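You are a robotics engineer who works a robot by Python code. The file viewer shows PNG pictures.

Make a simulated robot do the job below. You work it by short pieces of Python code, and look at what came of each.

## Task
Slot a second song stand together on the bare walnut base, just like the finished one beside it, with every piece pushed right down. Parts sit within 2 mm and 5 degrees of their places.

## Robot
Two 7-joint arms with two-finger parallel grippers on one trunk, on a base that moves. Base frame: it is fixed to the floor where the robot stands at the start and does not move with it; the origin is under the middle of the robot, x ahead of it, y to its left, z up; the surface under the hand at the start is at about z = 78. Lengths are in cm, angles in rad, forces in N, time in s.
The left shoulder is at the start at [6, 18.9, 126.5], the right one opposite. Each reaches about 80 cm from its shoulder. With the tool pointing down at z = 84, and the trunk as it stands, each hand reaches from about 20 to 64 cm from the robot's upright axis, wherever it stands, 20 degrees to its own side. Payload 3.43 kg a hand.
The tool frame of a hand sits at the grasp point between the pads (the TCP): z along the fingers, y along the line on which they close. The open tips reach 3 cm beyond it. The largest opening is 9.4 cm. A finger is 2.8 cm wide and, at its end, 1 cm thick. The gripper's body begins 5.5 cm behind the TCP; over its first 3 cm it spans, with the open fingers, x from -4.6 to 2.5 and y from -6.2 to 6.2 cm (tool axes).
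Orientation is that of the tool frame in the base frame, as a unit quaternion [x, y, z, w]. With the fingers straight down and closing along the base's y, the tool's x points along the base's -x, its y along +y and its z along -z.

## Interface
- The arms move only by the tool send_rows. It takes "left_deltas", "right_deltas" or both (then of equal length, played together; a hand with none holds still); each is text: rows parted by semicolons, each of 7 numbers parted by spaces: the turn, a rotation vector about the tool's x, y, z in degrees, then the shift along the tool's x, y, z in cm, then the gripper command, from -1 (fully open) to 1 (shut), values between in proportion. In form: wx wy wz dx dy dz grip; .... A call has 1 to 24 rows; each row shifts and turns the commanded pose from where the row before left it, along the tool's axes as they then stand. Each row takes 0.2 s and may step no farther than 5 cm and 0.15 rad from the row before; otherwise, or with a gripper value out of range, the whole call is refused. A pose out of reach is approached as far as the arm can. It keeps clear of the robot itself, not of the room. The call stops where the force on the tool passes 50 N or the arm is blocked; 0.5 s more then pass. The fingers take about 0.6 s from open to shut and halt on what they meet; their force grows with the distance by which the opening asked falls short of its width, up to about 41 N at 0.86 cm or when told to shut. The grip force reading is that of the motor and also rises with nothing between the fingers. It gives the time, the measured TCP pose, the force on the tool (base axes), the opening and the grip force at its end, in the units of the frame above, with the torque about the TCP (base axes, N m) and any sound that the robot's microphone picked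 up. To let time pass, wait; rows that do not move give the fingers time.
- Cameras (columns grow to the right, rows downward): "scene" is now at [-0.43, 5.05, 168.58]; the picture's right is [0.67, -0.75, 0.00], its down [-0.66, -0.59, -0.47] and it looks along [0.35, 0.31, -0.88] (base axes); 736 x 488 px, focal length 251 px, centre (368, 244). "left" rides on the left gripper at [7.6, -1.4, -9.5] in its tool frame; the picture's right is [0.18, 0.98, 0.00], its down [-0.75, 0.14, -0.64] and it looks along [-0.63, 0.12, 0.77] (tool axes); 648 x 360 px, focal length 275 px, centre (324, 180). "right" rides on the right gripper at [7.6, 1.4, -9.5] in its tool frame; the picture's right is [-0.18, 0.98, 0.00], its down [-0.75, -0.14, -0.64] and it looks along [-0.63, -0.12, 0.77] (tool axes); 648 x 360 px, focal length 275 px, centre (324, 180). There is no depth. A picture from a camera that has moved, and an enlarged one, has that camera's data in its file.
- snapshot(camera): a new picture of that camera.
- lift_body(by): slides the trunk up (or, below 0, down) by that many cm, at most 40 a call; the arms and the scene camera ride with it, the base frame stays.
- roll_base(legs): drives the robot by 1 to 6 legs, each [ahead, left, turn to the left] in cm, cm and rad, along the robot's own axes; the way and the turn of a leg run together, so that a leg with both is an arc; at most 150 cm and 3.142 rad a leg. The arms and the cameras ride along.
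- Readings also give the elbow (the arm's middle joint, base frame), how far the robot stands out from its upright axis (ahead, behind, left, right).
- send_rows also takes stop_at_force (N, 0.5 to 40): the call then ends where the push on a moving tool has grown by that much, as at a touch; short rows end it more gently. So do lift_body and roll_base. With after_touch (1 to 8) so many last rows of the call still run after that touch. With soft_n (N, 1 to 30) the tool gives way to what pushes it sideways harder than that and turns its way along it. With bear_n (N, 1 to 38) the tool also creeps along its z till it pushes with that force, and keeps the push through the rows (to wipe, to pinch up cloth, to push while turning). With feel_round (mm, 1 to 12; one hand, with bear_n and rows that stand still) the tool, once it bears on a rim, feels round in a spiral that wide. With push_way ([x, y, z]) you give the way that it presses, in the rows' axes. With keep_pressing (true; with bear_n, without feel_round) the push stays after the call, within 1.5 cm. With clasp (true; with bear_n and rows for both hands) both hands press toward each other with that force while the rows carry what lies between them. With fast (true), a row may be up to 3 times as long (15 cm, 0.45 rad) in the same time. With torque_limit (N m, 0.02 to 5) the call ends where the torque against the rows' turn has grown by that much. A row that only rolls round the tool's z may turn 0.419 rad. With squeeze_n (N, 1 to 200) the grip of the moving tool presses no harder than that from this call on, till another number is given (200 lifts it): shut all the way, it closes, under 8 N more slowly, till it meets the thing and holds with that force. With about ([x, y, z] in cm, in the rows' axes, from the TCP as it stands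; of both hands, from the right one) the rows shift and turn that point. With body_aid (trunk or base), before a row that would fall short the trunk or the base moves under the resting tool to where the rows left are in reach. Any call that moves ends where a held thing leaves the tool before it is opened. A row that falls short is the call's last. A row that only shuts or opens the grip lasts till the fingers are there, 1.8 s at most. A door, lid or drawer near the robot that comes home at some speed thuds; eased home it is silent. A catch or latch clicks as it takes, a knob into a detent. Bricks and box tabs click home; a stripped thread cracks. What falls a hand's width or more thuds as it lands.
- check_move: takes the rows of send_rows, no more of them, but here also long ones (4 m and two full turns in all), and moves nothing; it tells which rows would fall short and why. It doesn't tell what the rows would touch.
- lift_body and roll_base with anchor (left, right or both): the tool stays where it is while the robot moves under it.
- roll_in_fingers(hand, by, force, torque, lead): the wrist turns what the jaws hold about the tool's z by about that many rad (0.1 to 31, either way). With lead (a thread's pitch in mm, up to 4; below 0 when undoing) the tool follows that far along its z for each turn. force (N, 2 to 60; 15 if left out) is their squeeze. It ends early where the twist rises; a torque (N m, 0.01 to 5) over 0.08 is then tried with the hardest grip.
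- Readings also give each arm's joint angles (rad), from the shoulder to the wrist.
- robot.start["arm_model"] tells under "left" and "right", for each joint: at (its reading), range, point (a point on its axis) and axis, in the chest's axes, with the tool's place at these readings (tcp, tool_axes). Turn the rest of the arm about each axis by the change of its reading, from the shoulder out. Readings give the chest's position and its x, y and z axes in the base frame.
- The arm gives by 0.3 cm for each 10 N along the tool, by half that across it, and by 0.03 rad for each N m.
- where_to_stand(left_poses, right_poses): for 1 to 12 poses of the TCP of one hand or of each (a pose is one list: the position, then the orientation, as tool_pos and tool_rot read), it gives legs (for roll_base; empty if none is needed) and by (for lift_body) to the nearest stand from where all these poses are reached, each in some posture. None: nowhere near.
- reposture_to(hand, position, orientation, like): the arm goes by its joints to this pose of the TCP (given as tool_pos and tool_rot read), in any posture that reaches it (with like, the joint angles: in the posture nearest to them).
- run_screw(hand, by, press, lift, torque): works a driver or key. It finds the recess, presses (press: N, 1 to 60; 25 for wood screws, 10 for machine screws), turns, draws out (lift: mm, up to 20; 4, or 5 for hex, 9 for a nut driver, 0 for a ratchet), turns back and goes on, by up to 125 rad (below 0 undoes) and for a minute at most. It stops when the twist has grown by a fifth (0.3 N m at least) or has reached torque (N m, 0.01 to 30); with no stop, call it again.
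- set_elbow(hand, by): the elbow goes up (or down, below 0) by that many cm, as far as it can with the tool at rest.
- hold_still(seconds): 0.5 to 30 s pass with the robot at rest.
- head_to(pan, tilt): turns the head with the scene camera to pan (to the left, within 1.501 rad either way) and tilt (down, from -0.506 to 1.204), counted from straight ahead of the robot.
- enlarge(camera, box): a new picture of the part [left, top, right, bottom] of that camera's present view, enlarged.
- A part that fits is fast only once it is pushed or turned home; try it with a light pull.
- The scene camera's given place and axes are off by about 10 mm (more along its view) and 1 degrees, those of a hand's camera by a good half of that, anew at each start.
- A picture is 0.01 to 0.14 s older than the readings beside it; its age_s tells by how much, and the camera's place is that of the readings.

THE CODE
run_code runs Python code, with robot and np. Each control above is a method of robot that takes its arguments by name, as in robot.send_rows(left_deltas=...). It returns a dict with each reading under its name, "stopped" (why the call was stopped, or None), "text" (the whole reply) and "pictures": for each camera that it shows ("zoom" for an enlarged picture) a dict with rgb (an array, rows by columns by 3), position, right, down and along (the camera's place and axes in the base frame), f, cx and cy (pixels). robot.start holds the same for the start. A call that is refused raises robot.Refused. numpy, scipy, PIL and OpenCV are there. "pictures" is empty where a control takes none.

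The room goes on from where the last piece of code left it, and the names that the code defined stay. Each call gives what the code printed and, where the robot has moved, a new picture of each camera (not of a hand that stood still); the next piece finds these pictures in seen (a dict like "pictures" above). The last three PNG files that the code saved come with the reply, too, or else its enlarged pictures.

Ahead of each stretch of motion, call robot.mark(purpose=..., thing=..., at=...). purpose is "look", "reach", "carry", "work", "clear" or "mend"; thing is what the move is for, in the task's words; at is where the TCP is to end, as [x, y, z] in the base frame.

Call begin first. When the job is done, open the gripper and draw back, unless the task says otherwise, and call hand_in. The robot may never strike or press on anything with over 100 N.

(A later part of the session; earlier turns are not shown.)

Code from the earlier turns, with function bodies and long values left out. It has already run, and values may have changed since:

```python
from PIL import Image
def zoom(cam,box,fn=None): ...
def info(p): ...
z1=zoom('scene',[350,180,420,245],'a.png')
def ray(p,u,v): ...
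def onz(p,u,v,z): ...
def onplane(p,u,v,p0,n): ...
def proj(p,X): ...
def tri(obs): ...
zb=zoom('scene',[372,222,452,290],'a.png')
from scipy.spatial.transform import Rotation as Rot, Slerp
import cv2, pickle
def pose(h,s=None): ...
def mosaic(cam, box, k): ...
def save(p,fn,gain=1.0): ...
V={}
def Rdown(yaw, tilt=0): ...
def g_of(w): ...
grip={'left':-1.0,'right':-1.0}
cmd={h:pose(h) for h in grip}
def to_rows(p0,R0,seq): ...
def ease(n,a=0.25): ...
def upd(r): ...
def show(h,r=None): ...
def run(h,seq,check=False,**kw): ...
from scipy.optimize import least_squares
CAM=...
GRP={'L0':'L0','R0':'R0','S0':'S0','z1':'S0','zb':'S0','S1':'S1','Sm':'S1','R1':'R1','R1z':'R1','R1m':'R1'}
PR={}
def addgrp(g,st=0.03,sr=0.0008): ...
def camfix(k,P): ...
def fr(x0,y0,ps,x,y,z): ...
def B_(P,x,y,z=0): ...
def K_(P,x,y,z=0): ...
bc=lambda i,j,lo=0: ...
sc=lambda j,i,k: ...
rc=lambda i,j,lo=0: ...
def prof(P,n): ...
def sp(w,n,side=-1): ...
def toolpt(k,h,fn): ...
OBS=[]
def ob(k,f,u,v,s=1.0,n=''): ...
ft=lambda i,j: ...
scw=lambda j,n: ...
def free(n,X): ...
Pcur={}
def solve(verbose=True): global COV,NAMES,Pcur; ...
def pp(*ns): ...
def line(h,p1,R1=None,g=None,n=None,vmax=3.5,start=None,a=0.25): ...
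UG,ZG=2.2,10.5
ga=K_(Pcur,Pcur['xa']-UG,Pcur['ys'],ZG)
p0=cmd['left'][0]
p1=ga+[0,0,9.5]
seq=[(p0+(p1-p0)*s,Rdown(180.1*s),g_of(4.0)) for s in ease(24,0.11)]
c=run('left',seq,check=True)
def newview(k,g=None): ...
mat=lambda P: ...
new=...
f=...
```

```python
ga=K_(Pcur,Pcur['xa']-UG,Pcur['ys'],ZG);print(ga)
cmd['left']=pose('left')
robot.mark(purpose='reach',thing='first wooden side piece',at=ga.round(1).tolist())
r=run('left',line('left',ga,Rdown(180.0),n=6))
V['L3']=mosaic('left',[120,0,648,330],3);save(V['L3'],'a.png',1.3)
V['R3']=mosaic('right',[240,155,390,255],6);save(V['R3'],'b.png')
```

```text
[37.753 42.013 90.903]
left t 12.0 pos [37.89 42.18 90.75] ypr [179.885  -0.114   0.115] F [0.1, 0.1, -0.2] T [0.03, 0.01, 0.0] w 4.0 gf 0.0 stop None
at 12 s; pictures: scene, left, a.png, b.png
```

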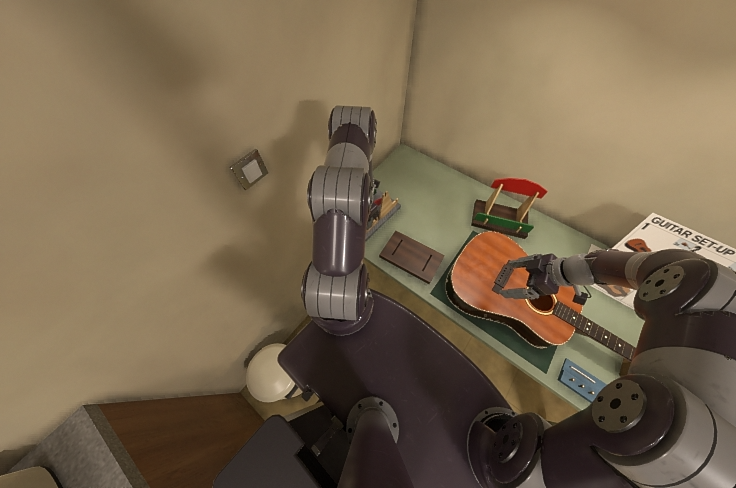

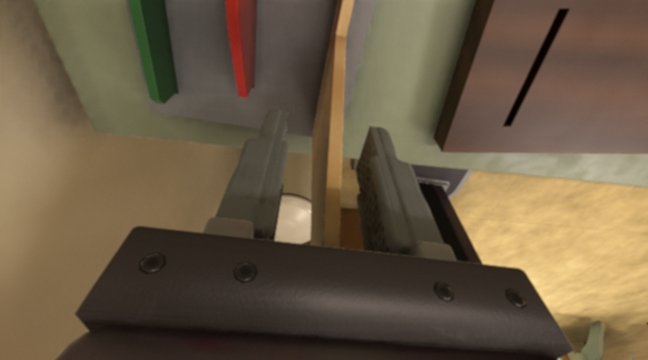

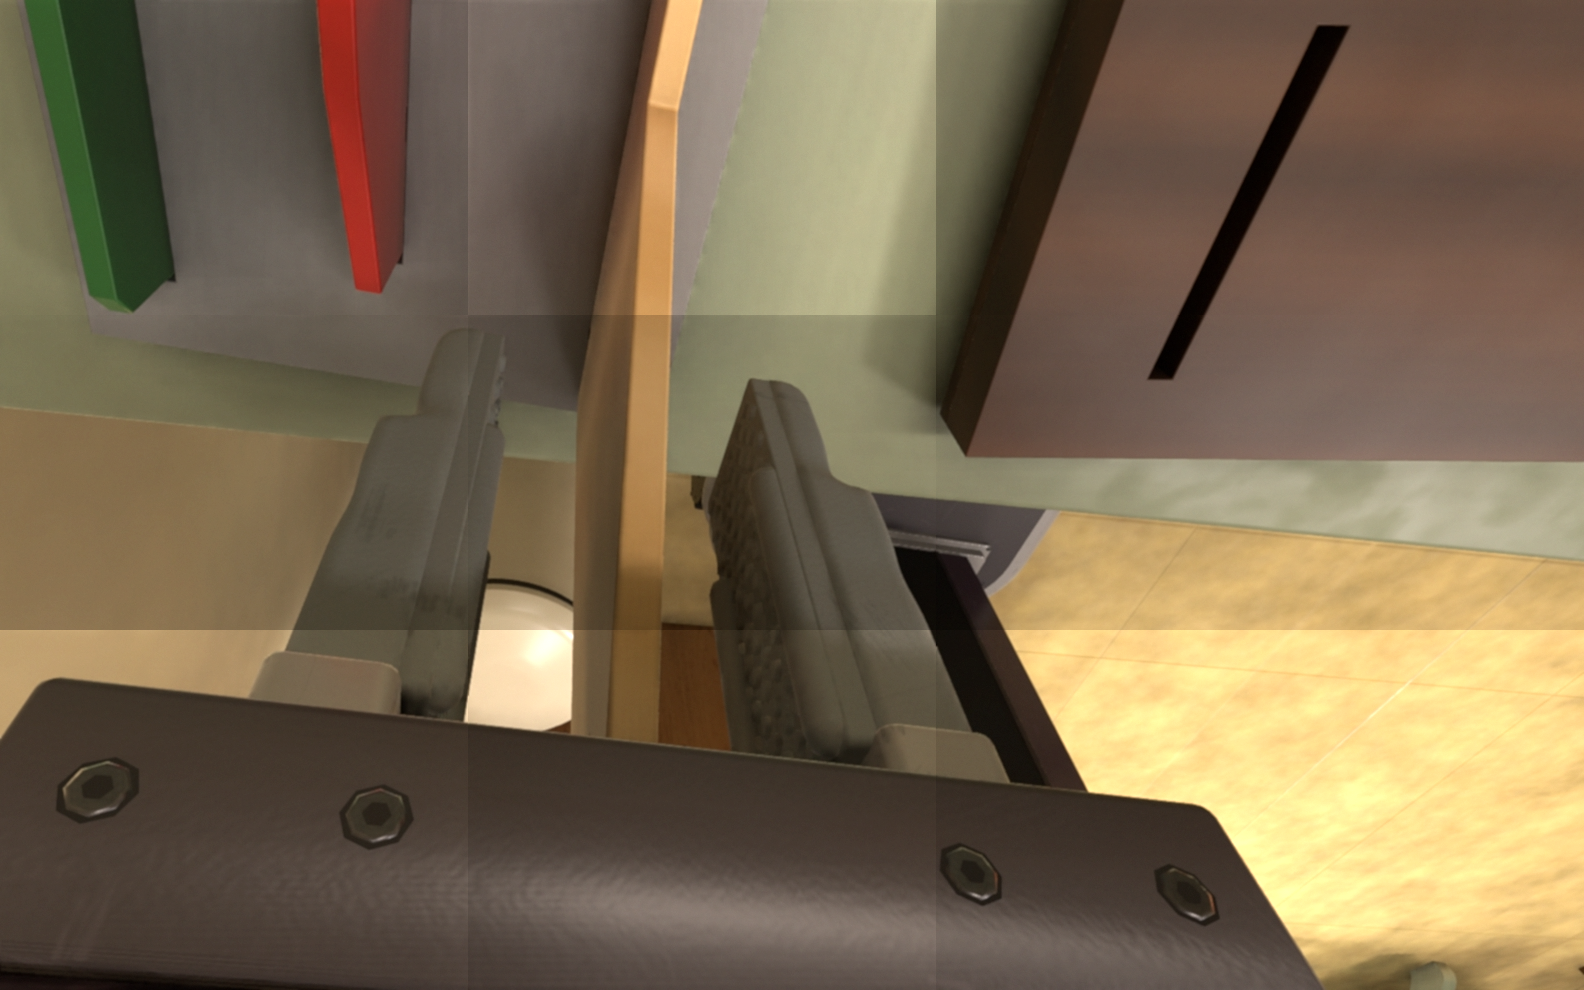

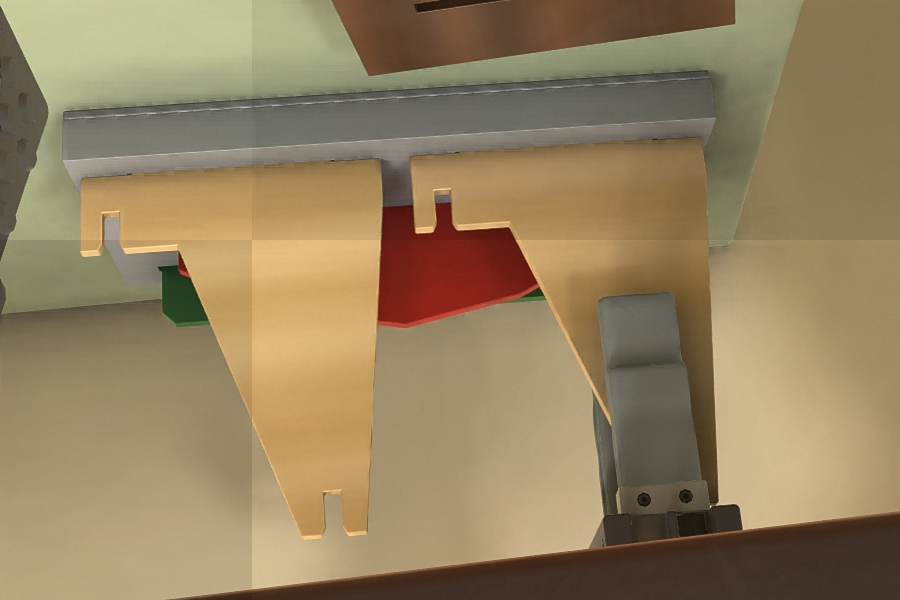

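```python
newview('L3')
new=[(bc(-1,1),967,456),(bc(-1,1,1),940,410),(sc(1,-1,1),1148,379),(sc(1,-1,-1),1172.5,379.5),(sc(1,1,1),1318,25),(sc(1,1,-1),1350,26),(rc(-1,1),91,333),(sp('a','P6',1),648,104),(sp('a','P6',-1),679,109)]
for f,u,v in new:
    print(proj(camfix('L3',Pcur),f(Pcur))-[u,v]);ob('L3',f,u,v,1.2)
solve();pp('bx','by','bp','bz','s','sx0','sx1','sw','rx','ry','rp','rz','ys','xa','xb','th','tz')
ga=K_(Pcur,Pcur['xa']-UG,Pcur['ys'],ZG);print(ga)
def nudge(h,dp,dyaw=0,g=None,n=1):
    p,R=cmd[h]
    return line(h,p+np.array(dp,float),Rot.from_euler('z',dyaw,degrees=True)*R,g=g,n=n)
dy=ga[1]-pose('left')[0][1]
seq=nudge('left',[0,dy,0],g=g_of(1.6),n=2);seq+=[(seq[-1][0],seq[-1][1],1.0)]
r=run('left',seq)
V['L4']=mosaic('left',[216,0,432,270],3);save(V['L4'],'a.png',1.3)
V['R4']=mosaic('right',[240,155,390,255],6);save(V['R4'],'b.png')
```

```text
[ 6.045 -2.909]
[ 6.628 -0.346]
[ 6.763 -3.481]
[ 6.127 -3.73 ]
[10.602 -4.229]
[ 9.739 -4.698]
[10.127 -4.13 ]
[11.124 -5.363]
[ 8.74  -4.313]
cost 148.6965062976275 n 300
  big S1  (101, 647) [-1.409  2.634]
  big L0  (54, 171) [-2.91   0.818]
  big L2  (637, 274) [2.206 2.527]
bx 42.716±0.028; by 21.513±0.025; bp 0.174±0.001; bz 80.726±0.082; s 6.498±0.011; sx0 -4.036±0.018; sx1 4.065±0.019; sw 0.650±0.015; rx 46.537±0.032; ry 47.524±0.036; rp 0.000±0.002; rz 80.398±0.088; ys -5.465±0.027; xa -6.604±0.025; xb 6.596±0.025; th 0.555±0.018; tz 78.313±0.089
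[37.735 42.055 90.898]
left t 13.2 pos [37.85 42.14 90.68] ypr [179.885   0.      0.344] F [0.9, -0.8, -0.2] T [-0.05, 0.0, -0.01] w 0.93 gf 40.6 stop None
at 13 s; pictures: scene, left, a.png, b.png
```

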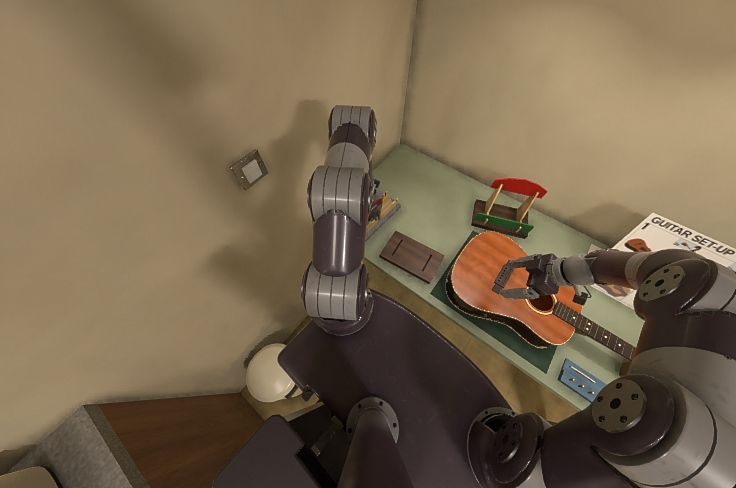

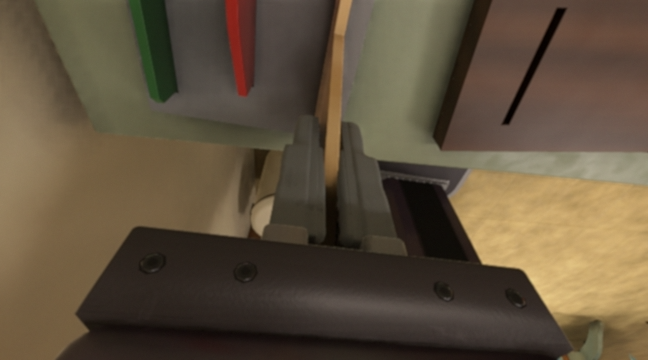

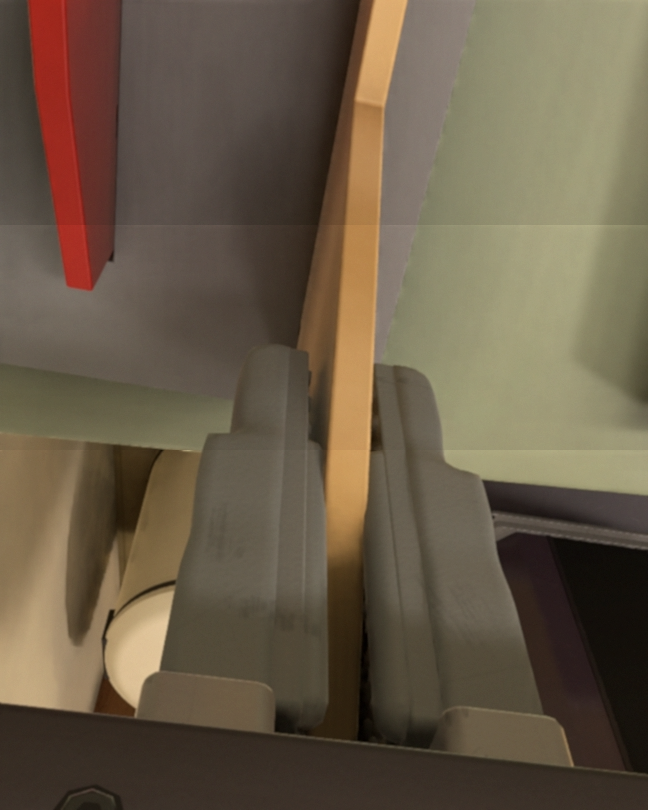

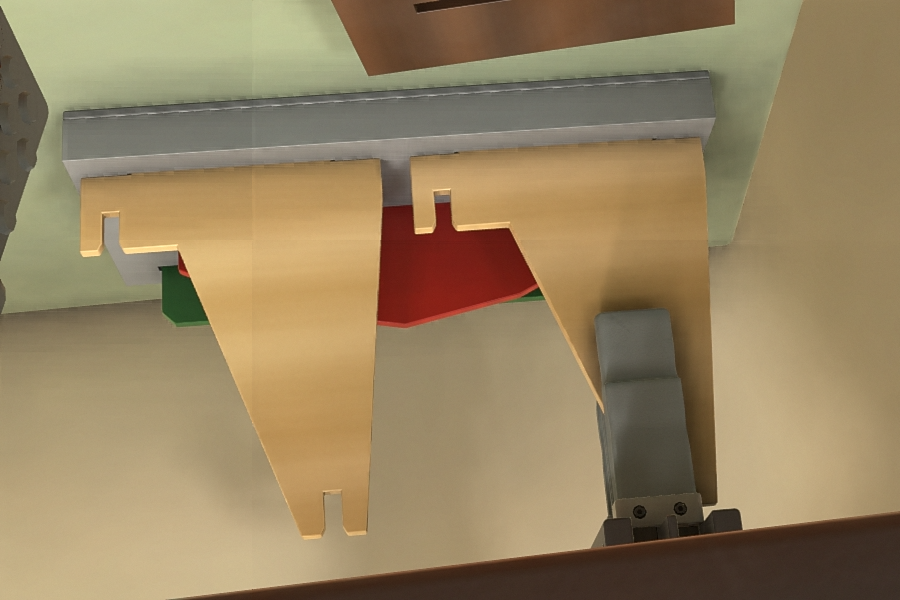

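```python
pg,Rg=pose('left')
held=Rg.inv().apply(K_(Pcur,Pcur['xa'],Pcur['ys'],0)-pg);print('held',held)
# best guess of the true commanded pose
cmd['left']=(cmd['left'][0]+np.array([0.13,0.16,-0.1]),Rdown(179.75))
yawB=np.degrees(Pcur['bp']);RB=Rdown(yawB)
t2=B_(Pcur,0,-Pcur['s'],0)-RB.apply(held);print(t2)
robot.mark(purpose='carry',thing='first wooden side piece',at=t2.round(1).tolist())
r=run('left',nudge('left',[0,0,5.2],n=5))
if not r['stopped'] and abs(r['left_ft_force'][2])<3:
    p0=cmd['left'][0];p1=t2+[0,0,3.2]
    seq=[]
    for s,q in zip(ease(24,0.15),ease(24,0.3)):
        p=p0+(p1-p0)*q;p[2]=p0[2]+(p1[2]-p0[2])*q**4
        seq.append((p,Rdown(179.75+(yawB-179.75)*s),1.0))
    r=run('left',seq);print(cmd['left'][0])
V['L5']=mosaic('left',[180,0,612,270],3);save(V['L5'],'a.png',1.3)
V['R5']=mosaic('right',[250,90,400,250],6);save(V['R5'],'b.png')
V['S5']=mosaic('scene',[365,205,465,295],8);save(V['S5'],'c.png')
```

```text
held [ 2.085  0.018 10.282]
[45.895 15.455 91.008]
left t 14.7 pos [37.72 42.03 95.94] ypr [179.885   0.      0.229] F [0.4, 0.3, -1.4] T [0.01, 0.01, 0.04] w 0.92 gf 40.9 stop None
left t 19.8 pos [45.74 15.3  95.06] ypr [10.212 -0.061  0.685] F [0.0, 2.2, 20.4] T [0.42, 0.33, 0.17] w 0.94 gf 41.3 stop None
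[45.895 15.455 94.208]
at 20 s; pictures: scene, left, a.png, b.png, c.png
```

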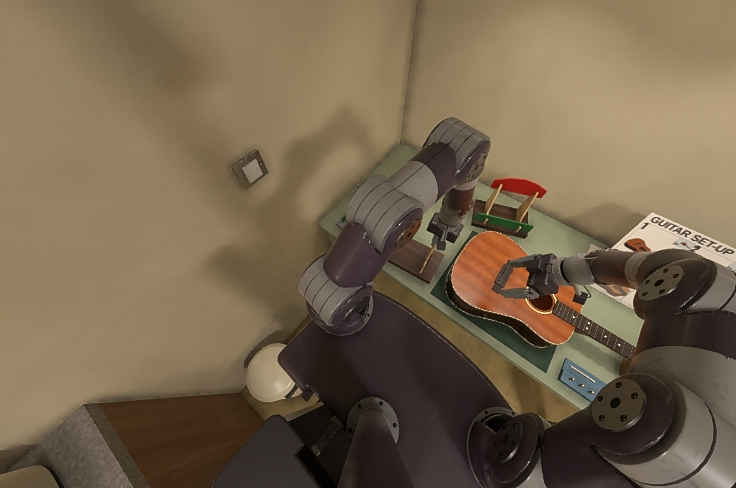

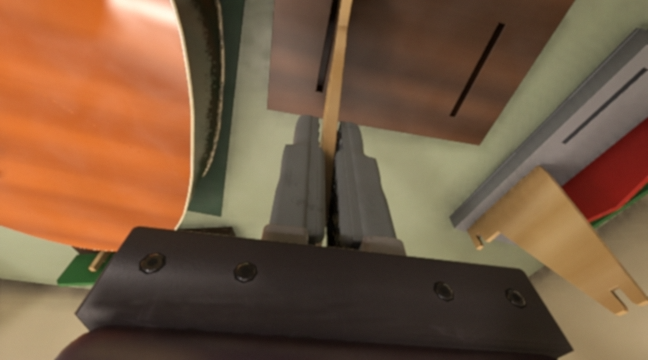

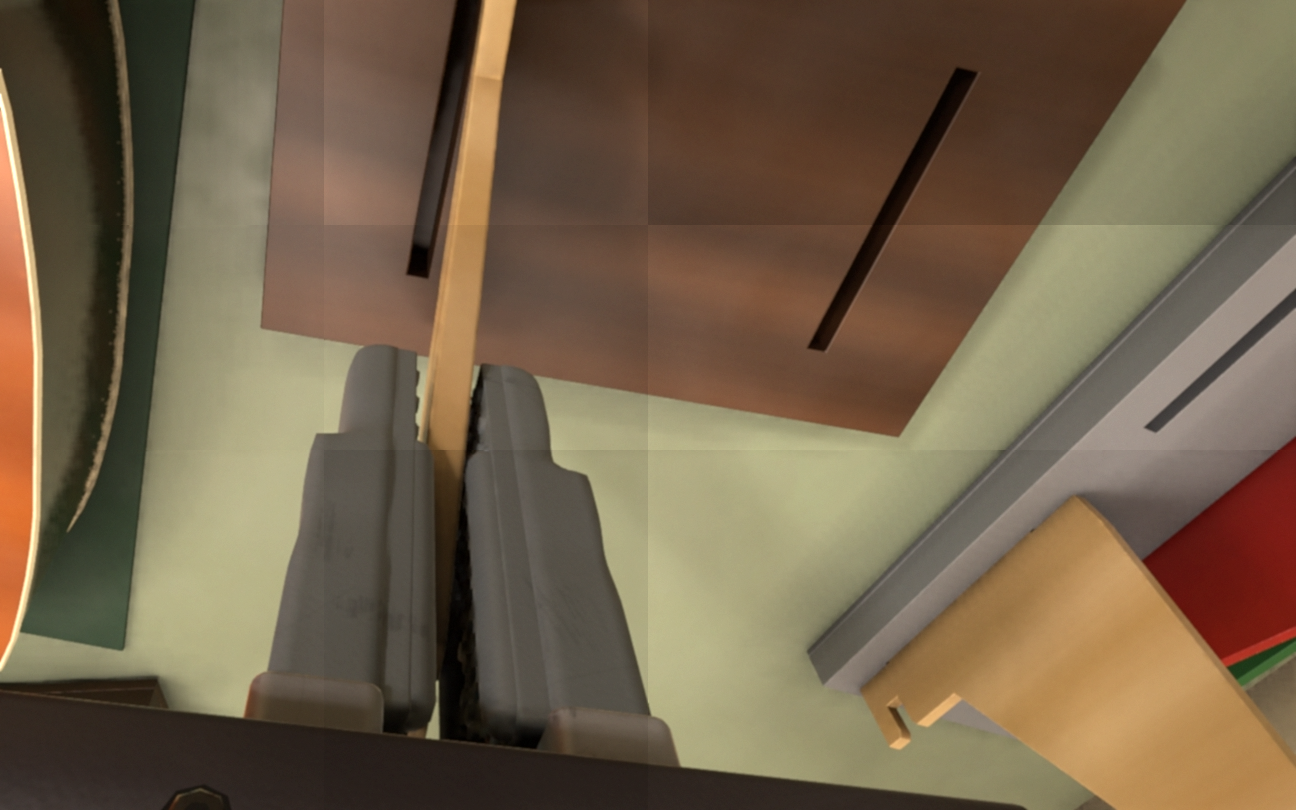

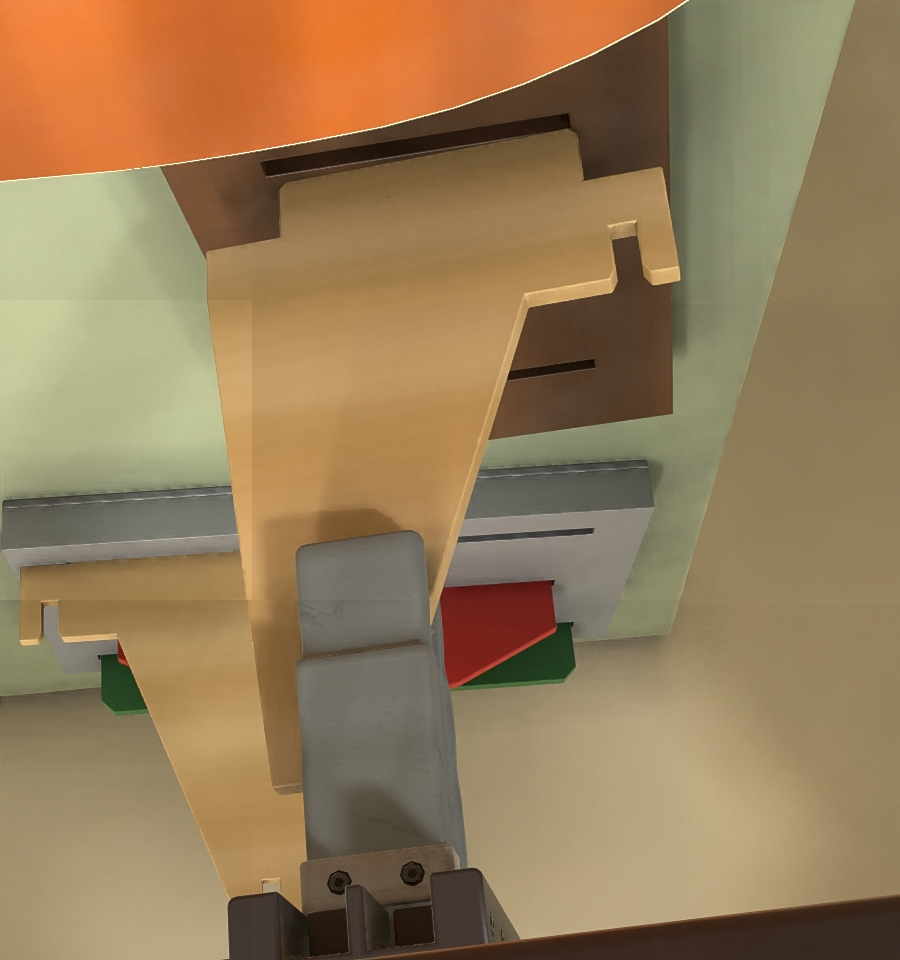

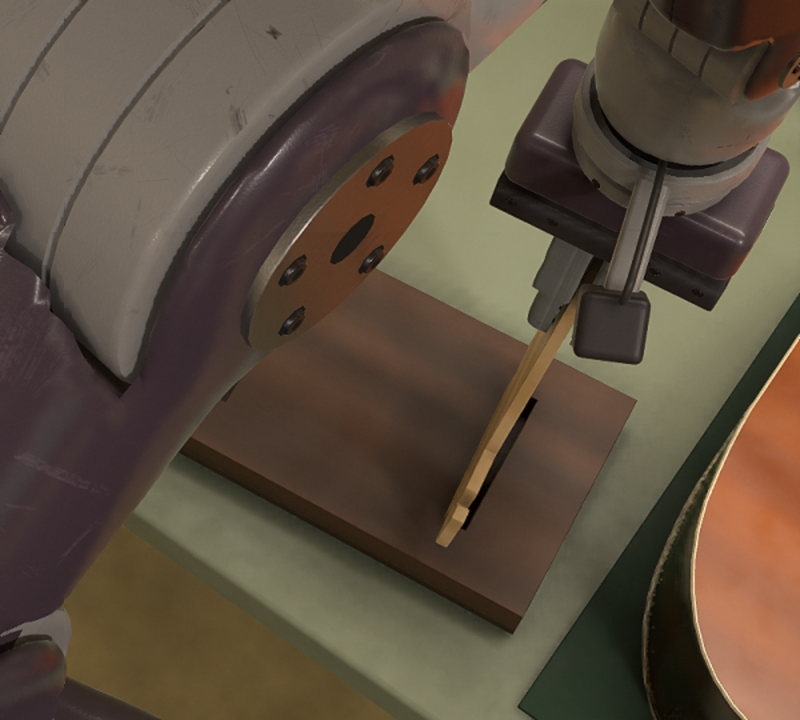

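```python
print(r['text'])
for k in ['L4','R4','R3','L5','R5','S5']: CAM[k]=V[k]['cam']
for k in ['L5','R5','S5']: newview(k)
for k,new in {'L5':[(bc(1,-1),261,327),(bc(1,1),900,437),(sc(-1,1,-1),406,274),(sc(-1,1,1),428,278),(sc(1,1,-1),807,348),(sc(1,1,1),826,352),(sc(1,-1,-1),956,67),(sc(1,-1,1),980,72),(rc(1,-1),823,686),(rc(1,-1,1),807,651)],
 'R5':[(bc(-1,1),673,413),(sc(-1,1,-1),261,161.5),(sc(-1,1,1),267,177),(sc(-1,-1,-1),570,113),(sc(1,-1,-1),595,358.5),(rc(-1,-1),654,506),(rc(-1,-1,1),647,460)],
 'S5':[(bc(1,-1),637,401),(bc(-1,-1),522,618),(sc(-1,1,-1),538,402)]}.items():
    for f,u,v in new: print(k,proj(camfix(k,Pcur),f(Pcur))-[u,v])
def piece_pt(n,side,P=None):
    P=P or Pcur;u,z=prof(P,n) if isinstance(n,str) else n
    return np.array([u,side*P['th']/2,z])
def fitpose(obs,p0,R0):
    cams={k:camfix(k,Pcur) for k in set(o[0] for o in obs)}
    def res(x):
        R=Rot.from_rotvec(x[3:])*R0
        return np.concatenate([proj(cams[k],p0+x[:3]+R.apply(X))-[u,v] for k,X,u,v in obs])
    s=least_squares(res,np.zeros(6));print('rms',np.sqrt(np.mean(s.fun**2)),'max',abs(s.fun).max())
    return p0+s.x[:3],Rot.from_rotvec(s.x[3:])*R0
def inbase(p,R=None):
    Rb=Rot.from_euler('z',Pcur['bp']);q=Rb.inv().apply(p-B_(Pcur,0,0,0))
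    return q if R is None else (q,(Rb.inv()*R).as_rotvec(degrees=True))
o=[('R5',piece_pt(n,-1),u,v) for n,(u,v) in dict(P1=(207,253),P0=(662,168),P6=(525,294),P9=(679,266),Li=(609,225),Lo=(636,220),P2=(272,786)).items()]
o+=[('L5',piece_pt('P6',-1),475,76),('L5',piece_pt('P6',1),502,80),('S5',piece_pt('P0',1),436,543),('S5',piece_pt('P0',-1),446,548)]
pp5,Rp5=fitpose(o,B_(Pcur,0,-6.5,2),Rot.from_euler('z',Pcur['bp']))
print('in base',inbase(pp5,Rp5));p,R=pose('left');print('in tool',R.inv().apply(pp5-p),(Rot.from_quat([0,1,0,0])*R.inv()*Rp5).as_rotvec(degrees=True))
c=camfix('R5',Pcur)
for u,v in [(280,238),(583,181),(279,190),(287,183),(569,128),(578,134)]:
    X=onplane(c,u,v,pp5+Rp5.apply([0,-Pcur['th']/2,0]),Rp5.apply([0,1,0]));print(Rp5.inv().apply(X-pp5),inbase(X))
zoom('left',[270,110,400,255],'a.png')
```

```text
clock: 19.8
left_tool_pos: [45.74, 15.3, 95.06]
left_tool_rot: [-0.089, 0.996, 0.006, 0.0]
left_ft_force: [0.0, 2.2, 20.4]
left_torque: [0.42, 0.33, 0.17]
left_grip_width: 0.94
left_gripper_force: 41.3
left_joint angles: [-0.096, 0.78, 0.457, 1.546, -0.033, 0.36, 0.305]
left_elbow: [33.14, 16.35, 139.93]
right_tool_pos: [45.7, -9.23, 101.98]
right_tool_rot: [0.755, -0.613, -0.181, -0.147]
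right_ft_force: [1.4, 0.4, 0.0]
right_torque: [-0.03, 0.02, 0.0]
right_grip_width: 9.4
right_gripper_force: 0.0
right_joint angles: [-0.016, 0.459, 0.908, 1.166, 0.654, 0.82, -2.267]
right_elbow: [29.42, -18.33, 140.54]
left joints allow a turn about the tool's z of: [3.142, -2.618]
trunk travel left (down, up): [-83.7, 15.3]
robot x, y, heading: [0.43, 0.21, -0.001]
stands out: [53.0, 26.4, 26.2, 26.2]
chest position: [0.06, 0.06, 126.47]
chest axes: [[1.0, 0.0001, -0.0004], [-0.0001, 1.0, 0.0004], [0.0004, -0.0004, 1.0]]
head pan, tilt: [0.728, 1.075]
L5 [2.416 5.774]
L5 [-3.793  3.16 ]
L5 [1.376 6.676]
L5 [0.586 6.549]
L5 [-2.592  5.169]
L5 [-3.119  4.542]
L5 [-3.491  7.856]
L5 [-5.271  8.171]
L5 [-0.67   1.709]
L5 [-1.169  2.755]
R5 [0.605 3.222]
R5 [0.858 3.304]
R5 [0.594 2.355]
R5 [1.963 3.768]
R5 [0.914 2.672]
R5 [0.021 4.088]
R5 [-0.013  3.667]
S5 [-0.379 -0.943]
S5 [ 0.656 -1.712]
S5 [-0.236 -2.518]
rms 2.4331185890896303 max 6.46971282681767
in base (array([-0.187, -5.85 ,  1.723]), array([4.876, 0.031, 3.474]))
in tool [ 2.102  0.651 12.617] [4.193 0.1   3.209]
[ 4.059 -0.277 -0.036] [ 3.881 -5.877  1.672]
[-3.929 -0.277 -0.026] [-4.092 -6.362  1.666]
[ 4.043 -0.277 -1.638] [ 3.86  -5.742  0.076]
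[ 3.818 -0.277 -1.822] [ 3.635 -5.74  -0.108]
[-3.767 -0.277 -1.832] [-3.937 -6.199 -0.133]
[-3.975 -0.277 -1.577] [-4.143 -6.233  0.121]
at 20 s; pictures: a.png
```

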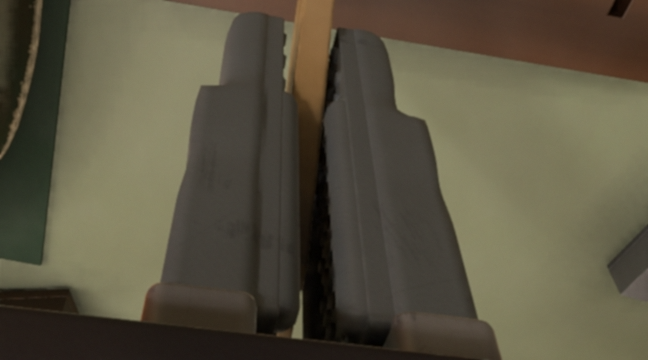

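```python
robot.mark(purpose='mend',thing='first wooden side piece',at=(cmd['left'][0]+[0,0,1.6]).round(1).tolist())
r=run('left',nudge('left',[0,0,1.6],n=3))
V['L6']=mosaic('left',[180,0,612,270],3);save(V['L6'],'a.png',1.3)
V['R6']=mosaic('right',[250,90,400,250],6);save(V['R6'],'b.png')
V['S6']=mosaic('scene',[365,205,465,295],8);save(V['S6'],'c.png')
```

```text
left t 21.1 pos [45.68 15.45 95.75] ypr [10.098  0.104  0.124] F [0.1, 0.1, 0.1] T [-0.01, -0.04, -0.01] w 0.93 gf 41.0 stop None
at 21 s; pictures: scene, left, a.png, b.png, c.png
```

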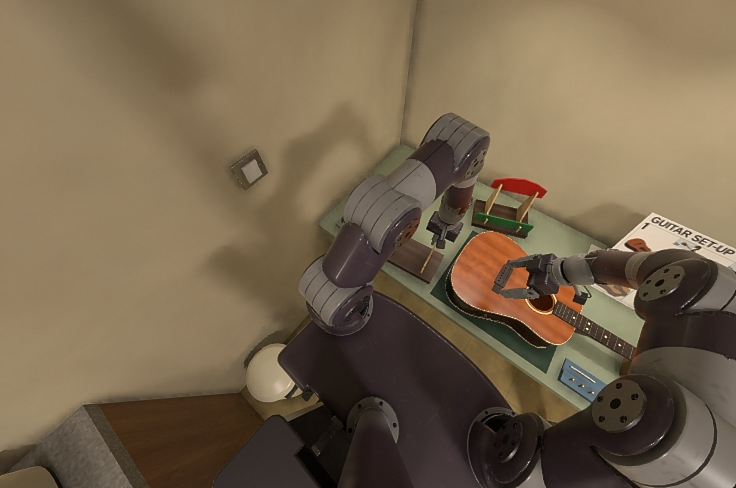

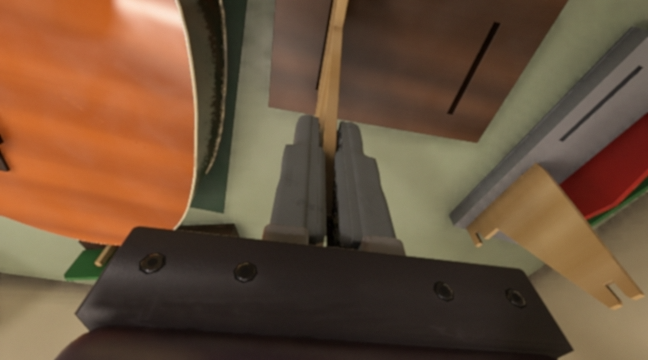

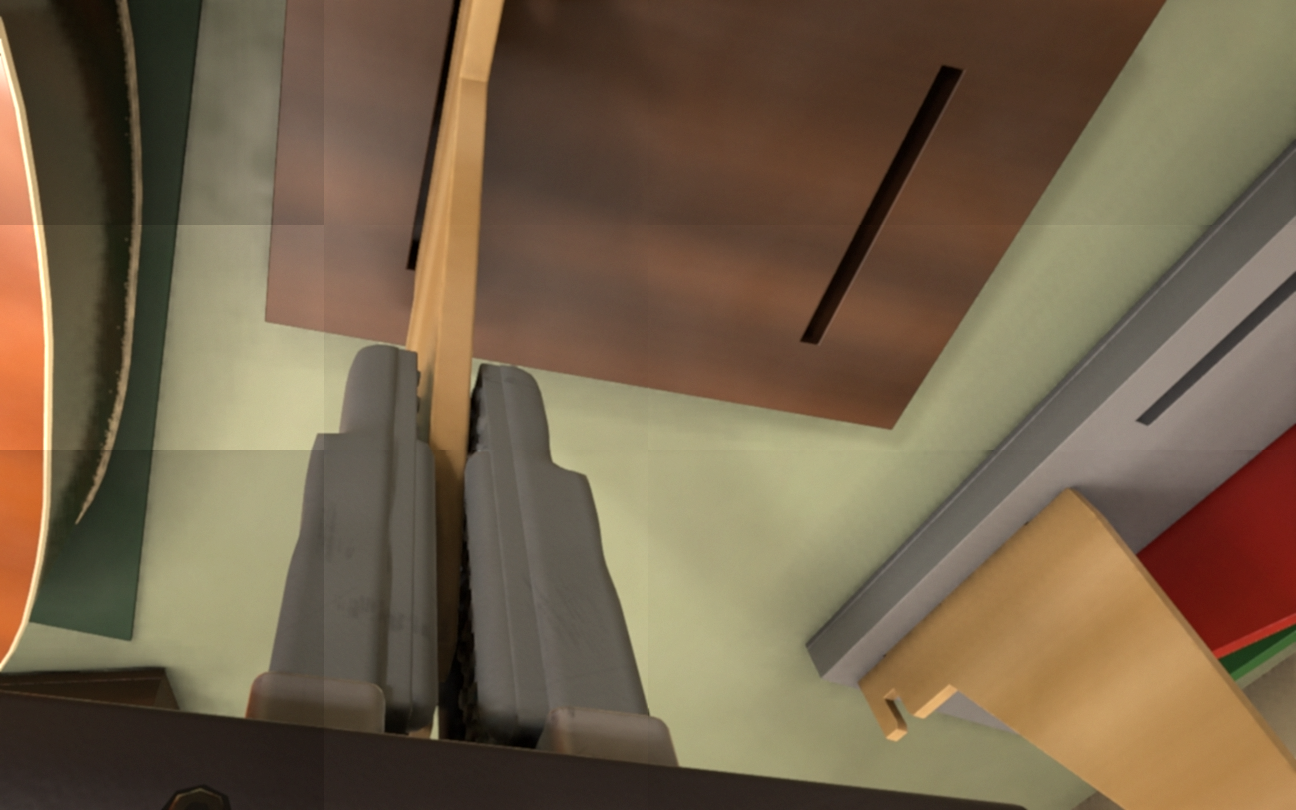

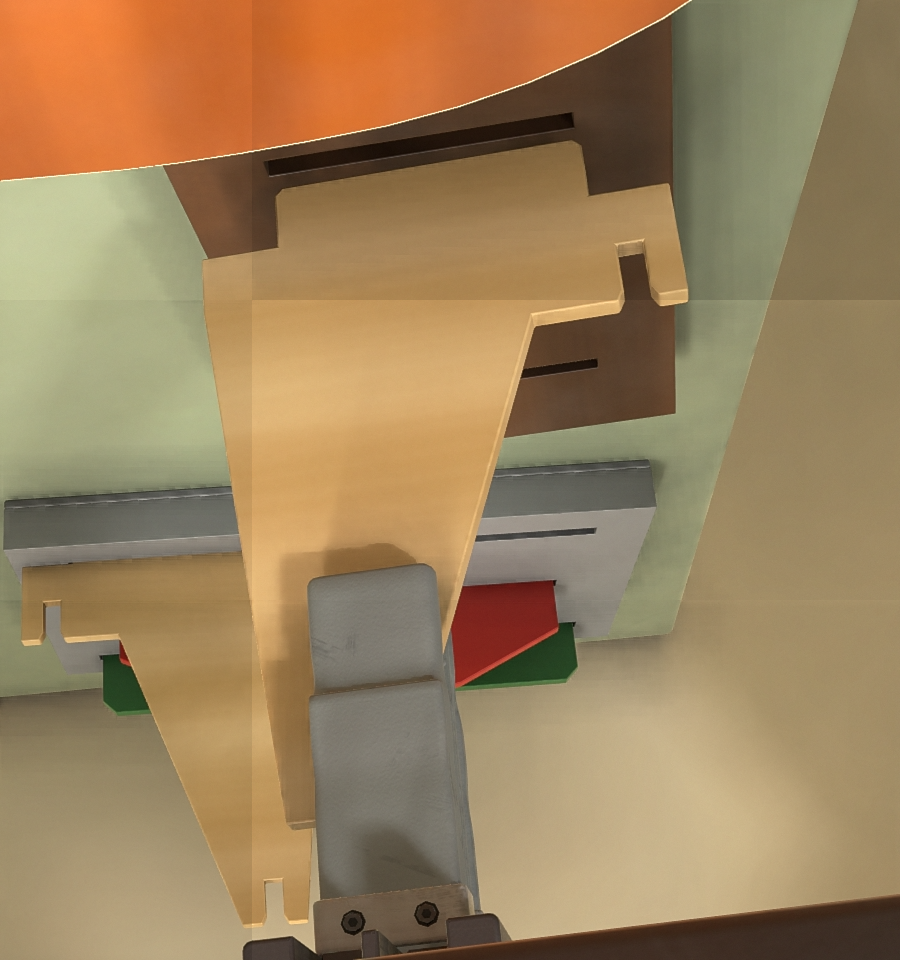

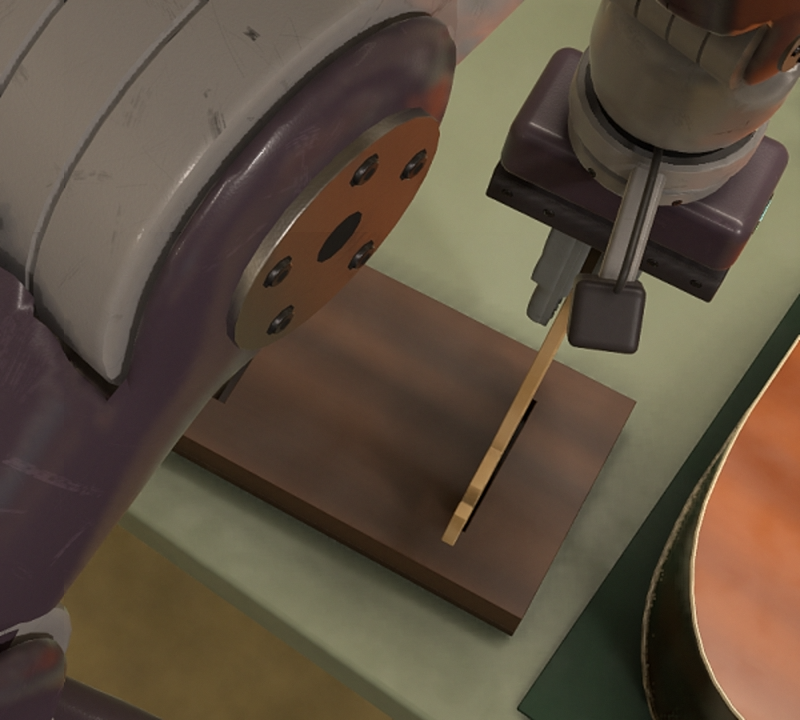

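```python
def register(k,obs,sg=1.2,add=False):
    newview(k);names=[f'{k}_t{i}' for i in range(3)]+[f'{k}_r{i}' for i in range(3)];s=np.array([0.05]*3+[0.0012]*3)
    def res(x):
        P=dict(Pcur);P.update(zip(names,x*s));c=camfix(k,P)
        return np.concatenate([(proj(c,f(P))-[u,v])/sg for f,u,v in obs]+[x])
    q=least_squares(res,np.zeros(6));Pcur.update(zip(names,q.x*s));print(k,'shift',q.x*s,'rms',np.sqrt(np.mean(q.fun[:-6]**2))*sg)
    if add:
        for f,u,v in obs: ob(k,f,u,v,sg)
register('L6',[(bc(1,-1),265,321),(bc(1,1),892,430),(sc(-1,1,-1),406,269),(sc(1,1,-1),800,341),(sc(1,1,1),818,345),(sc(1,-1,-1),942,65),(sc(1,-1,1),964,69),(rc(1,-1),822,678),(rc(1,-1,1),806,645),(sp('b','P0'),859,684),(sp('b','P6'),949,685),(sp('b','P1'),1069,488)],add=True)
register('R6',[(bc(-1,1),676,413),(sc(-1,1,-1),264,161),(sc(-1,1,1),270,177),(sc(-1,-1,-1),574,112),(sc(-1,-1,1),575,127.5),(sc(1,-1,-1),597.5,358),(rc(-1,-1),656,506),(rc(-1,-1,1),649,460)],add=True)
register('S6',[(bc(1,-1),636,403),(bc(-1,-1),521,620),(sc(-1,1,-1),537,403)],add=True)
o=[('R6',piece_pt(n,-1),u,v) for n,(u,v) in dict(P1=(203,261),P0=(669,183),P6=(531,313),P9=(688,289),Li=(615,243),Lo=(644,239),P2=(286,823)).items()]
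o+=[('L6',piece_pt('P6',-1),461,78),('L6',piece_pt('P6',1),488,82),('S6',piece_pt('P0',1),442,540),('S6',piece_pt('P0',-1),453,546)]
pp6,Rp6=fitpose(o,B_(Pcur,0,-6.5,2),Rot.from_euler('z',Pcur['bp']))
print('in base',inbase(pp6,Rp6));p,R=pose('left');print('in tool',R.inv().apply(pp6-p),(Rot.from_quat([0,1,0,0])*R.inv()*Rp6).as_rotvec(degrees=True))
def outline(P=None):
    P=P or Pcur;g=lambda n:prof(P,n)
    return [g('P0'),(-4,0),(-4,-1.6),(-3.8,-1.8),(3.8,-1.8),(4,-1.6),(4,0),g('P1'),g('P2'),(g('Nb')[0],P['H']),g('Nb'),g('Nf'),(g('Nf')[0],P['H']),g('P5'),g('P6'),(g('Li')[0],P['h']),g('Li'),g('Lo'),(g('Lo')[0],P['h']),g('P9')]
def side_polys(p,R): return [np.array([p+R.apply(piece_pt(n,s)) for n in outline()]) for s in(-1,1)]
def slot_polys(): return [np.array([sc(j,i,k)(Pcur) for i,k in[(1,1),(1,-1),(-1,-1),(-1,1)]]) for j in(-1,1)]
def overlay(k,polys,fn,box=None,sc_=2,gain=1.0):
    c=camfix(k,Pcur);im=np.clip(V[k]['rgb']*gain,0,255).astype(np.uint8)
    l,t,r_,b=box or (0,0,im.shape[1],im.shape[0])
    im=cv2.resize(im[t:b,l:r_],None,fx=sc_,fy=sc_,interpolation=cv2.INTER_CUBIC)
    cols=[(0,255,255),(255,0,255),(0,255,0),(255,255,0),(0,120,255),(255,255,255)]
    for i,X in enumerate(polys):
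        q=((proj(c,X)-[l,t])*sc_-0.5)*16
        cv2.polylines(im,[q.round().astype(np.int32)],True,cols[i%6],1,cv2.LINE_AA,4)
    Image.fromarray(im).save(fn)
pl=side_polys(pp6,Rp6)+slot_polys()
overlay('L6',pl,'a.png',(340,0,580,400),3,1.5);overlay('R6',pl,'b.png',(180,90,720,360),2);overlay('S6',pl,'c.png',(400,300,620,570),4)
```

```text
L6 shift [-0.007  0.093  0.077 -0.001 -0.001  0.001] rms 0.6466692511940036
R6 shift [-0.075  0.001  0.006 -0.    -0.002  0.   ] rms 0.5170768842622929
S6 shift [ 0.002 -0.014  0.     0.001  0.    -0.   ] rms 0.30431767394222736
rms 0.6664707148137089 max 1.4417907089831488
in base (array([-0.126, -6.324,  2.499]), array([ 0.6  , -0.239,  1.214]))
in tool [ 1.975  0.138 12.529] [ 0.475 -0.343  1.067]
at 21 s; pictures: a.png, b.png, c.png
```

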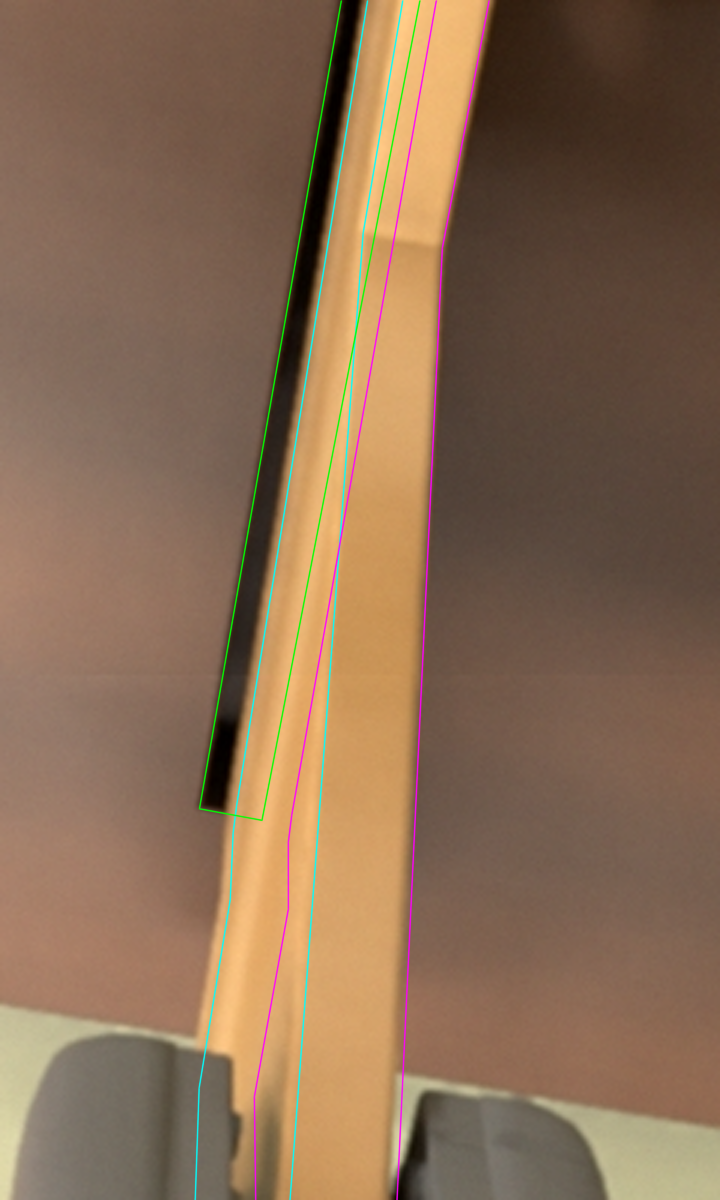

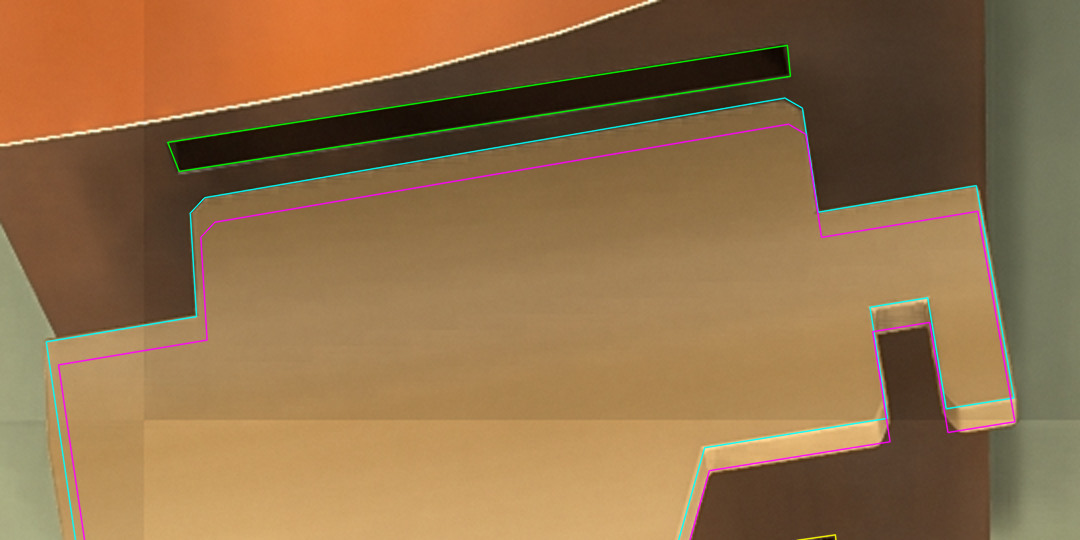

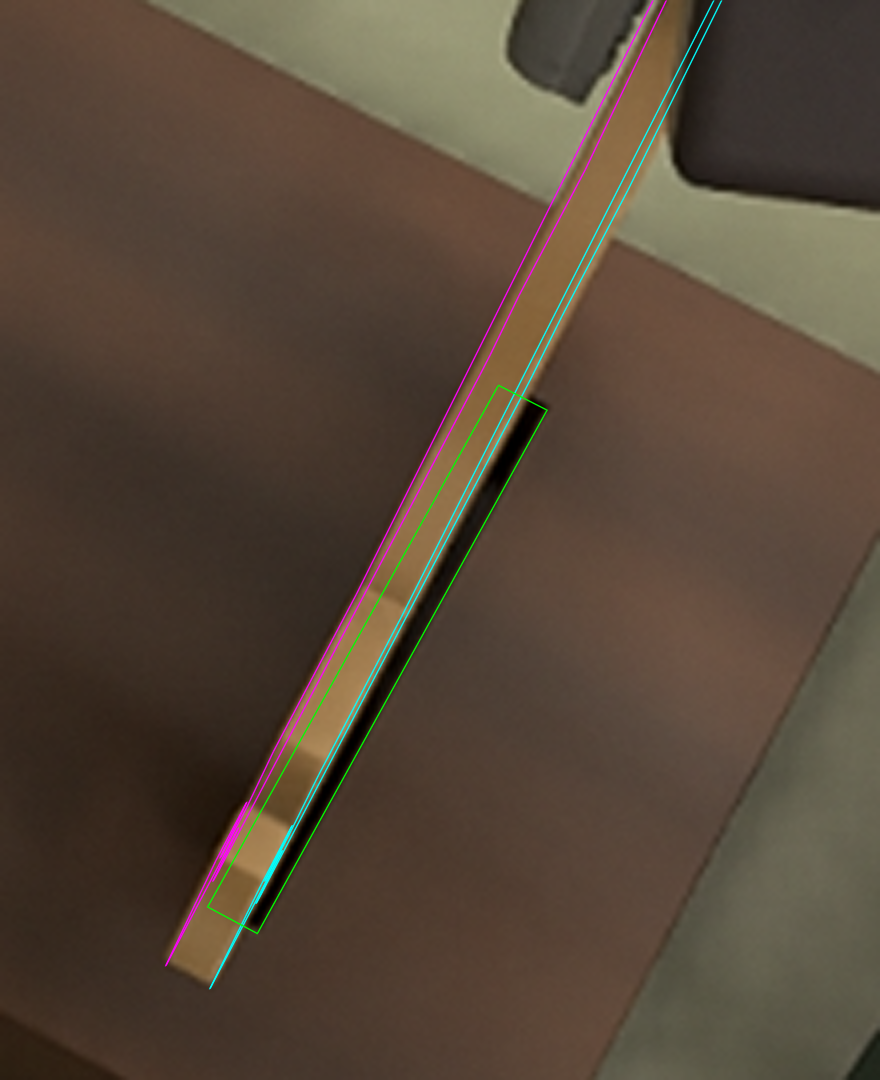

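```python
def bmove(d,rot=(0,0,0),pivot=None,n=2,g=None,start=None,a=0.25,h='left'):
    # shift d and turn rot (deg), both in the walnut base's axes, about pivot (world)
    p,R=start or cmd[h];Rb=Rot.from_euler('z',Pcur['bp'])
    Q=Rot.from_rotvec(Rb.apply(np.radians(rot)));pv=p if pivot is None else np.array(pivot)
    return line(h,pv+Q.apply(p-pv)+Rb.apply(d),Q*R,g=g,n=n,start=(p,R),a=a)
def shots(i,Lbox=[180,0,612,270],Rbox=[250,90,400,250],Sbox=[365,205,465,295]):
    V[f'L{i}']=mosaic('left',Lbox,3);save(V[f'L{i}'],'a.png',1.3)
    V[f'R{i}']=mosaic('right',Rbox,6);save(V[f'R{i}'],'b.png')
    V[f'S{i}']=mosaic('scene',Sbox,8);save(V[f'S{i}'],'c.png')
    for k in 'LRS': CAM[f'{k}{i}']=V[f'{k}{i}']['cam']
robot.mark(purpose='carry',thing='first wooden side piece',at=[45.8,15.3,93.3])
seq=bmove([0.135,-0.14,-0.25],(0,0.15,-0.8),pivot=pp6-[0,0,1.8],n=3)
seq+=bmove([0,0,-1.2],n=8,start=seq[-1][:2],a=0)
r=run('left',seq,stop_at_force=3)
shots(7)
```

```text
left t 23.7 pos [45.97 15.29 94.37] ypr [8.948 0.316 0.37 ] F [-0.1, 1.4, 0.6] T [0.05, 0.08, 0.04] w 0.93 gf 40.8 stop None
at 24 s; pictures: scene, left, a.png, b.png, c.png
```

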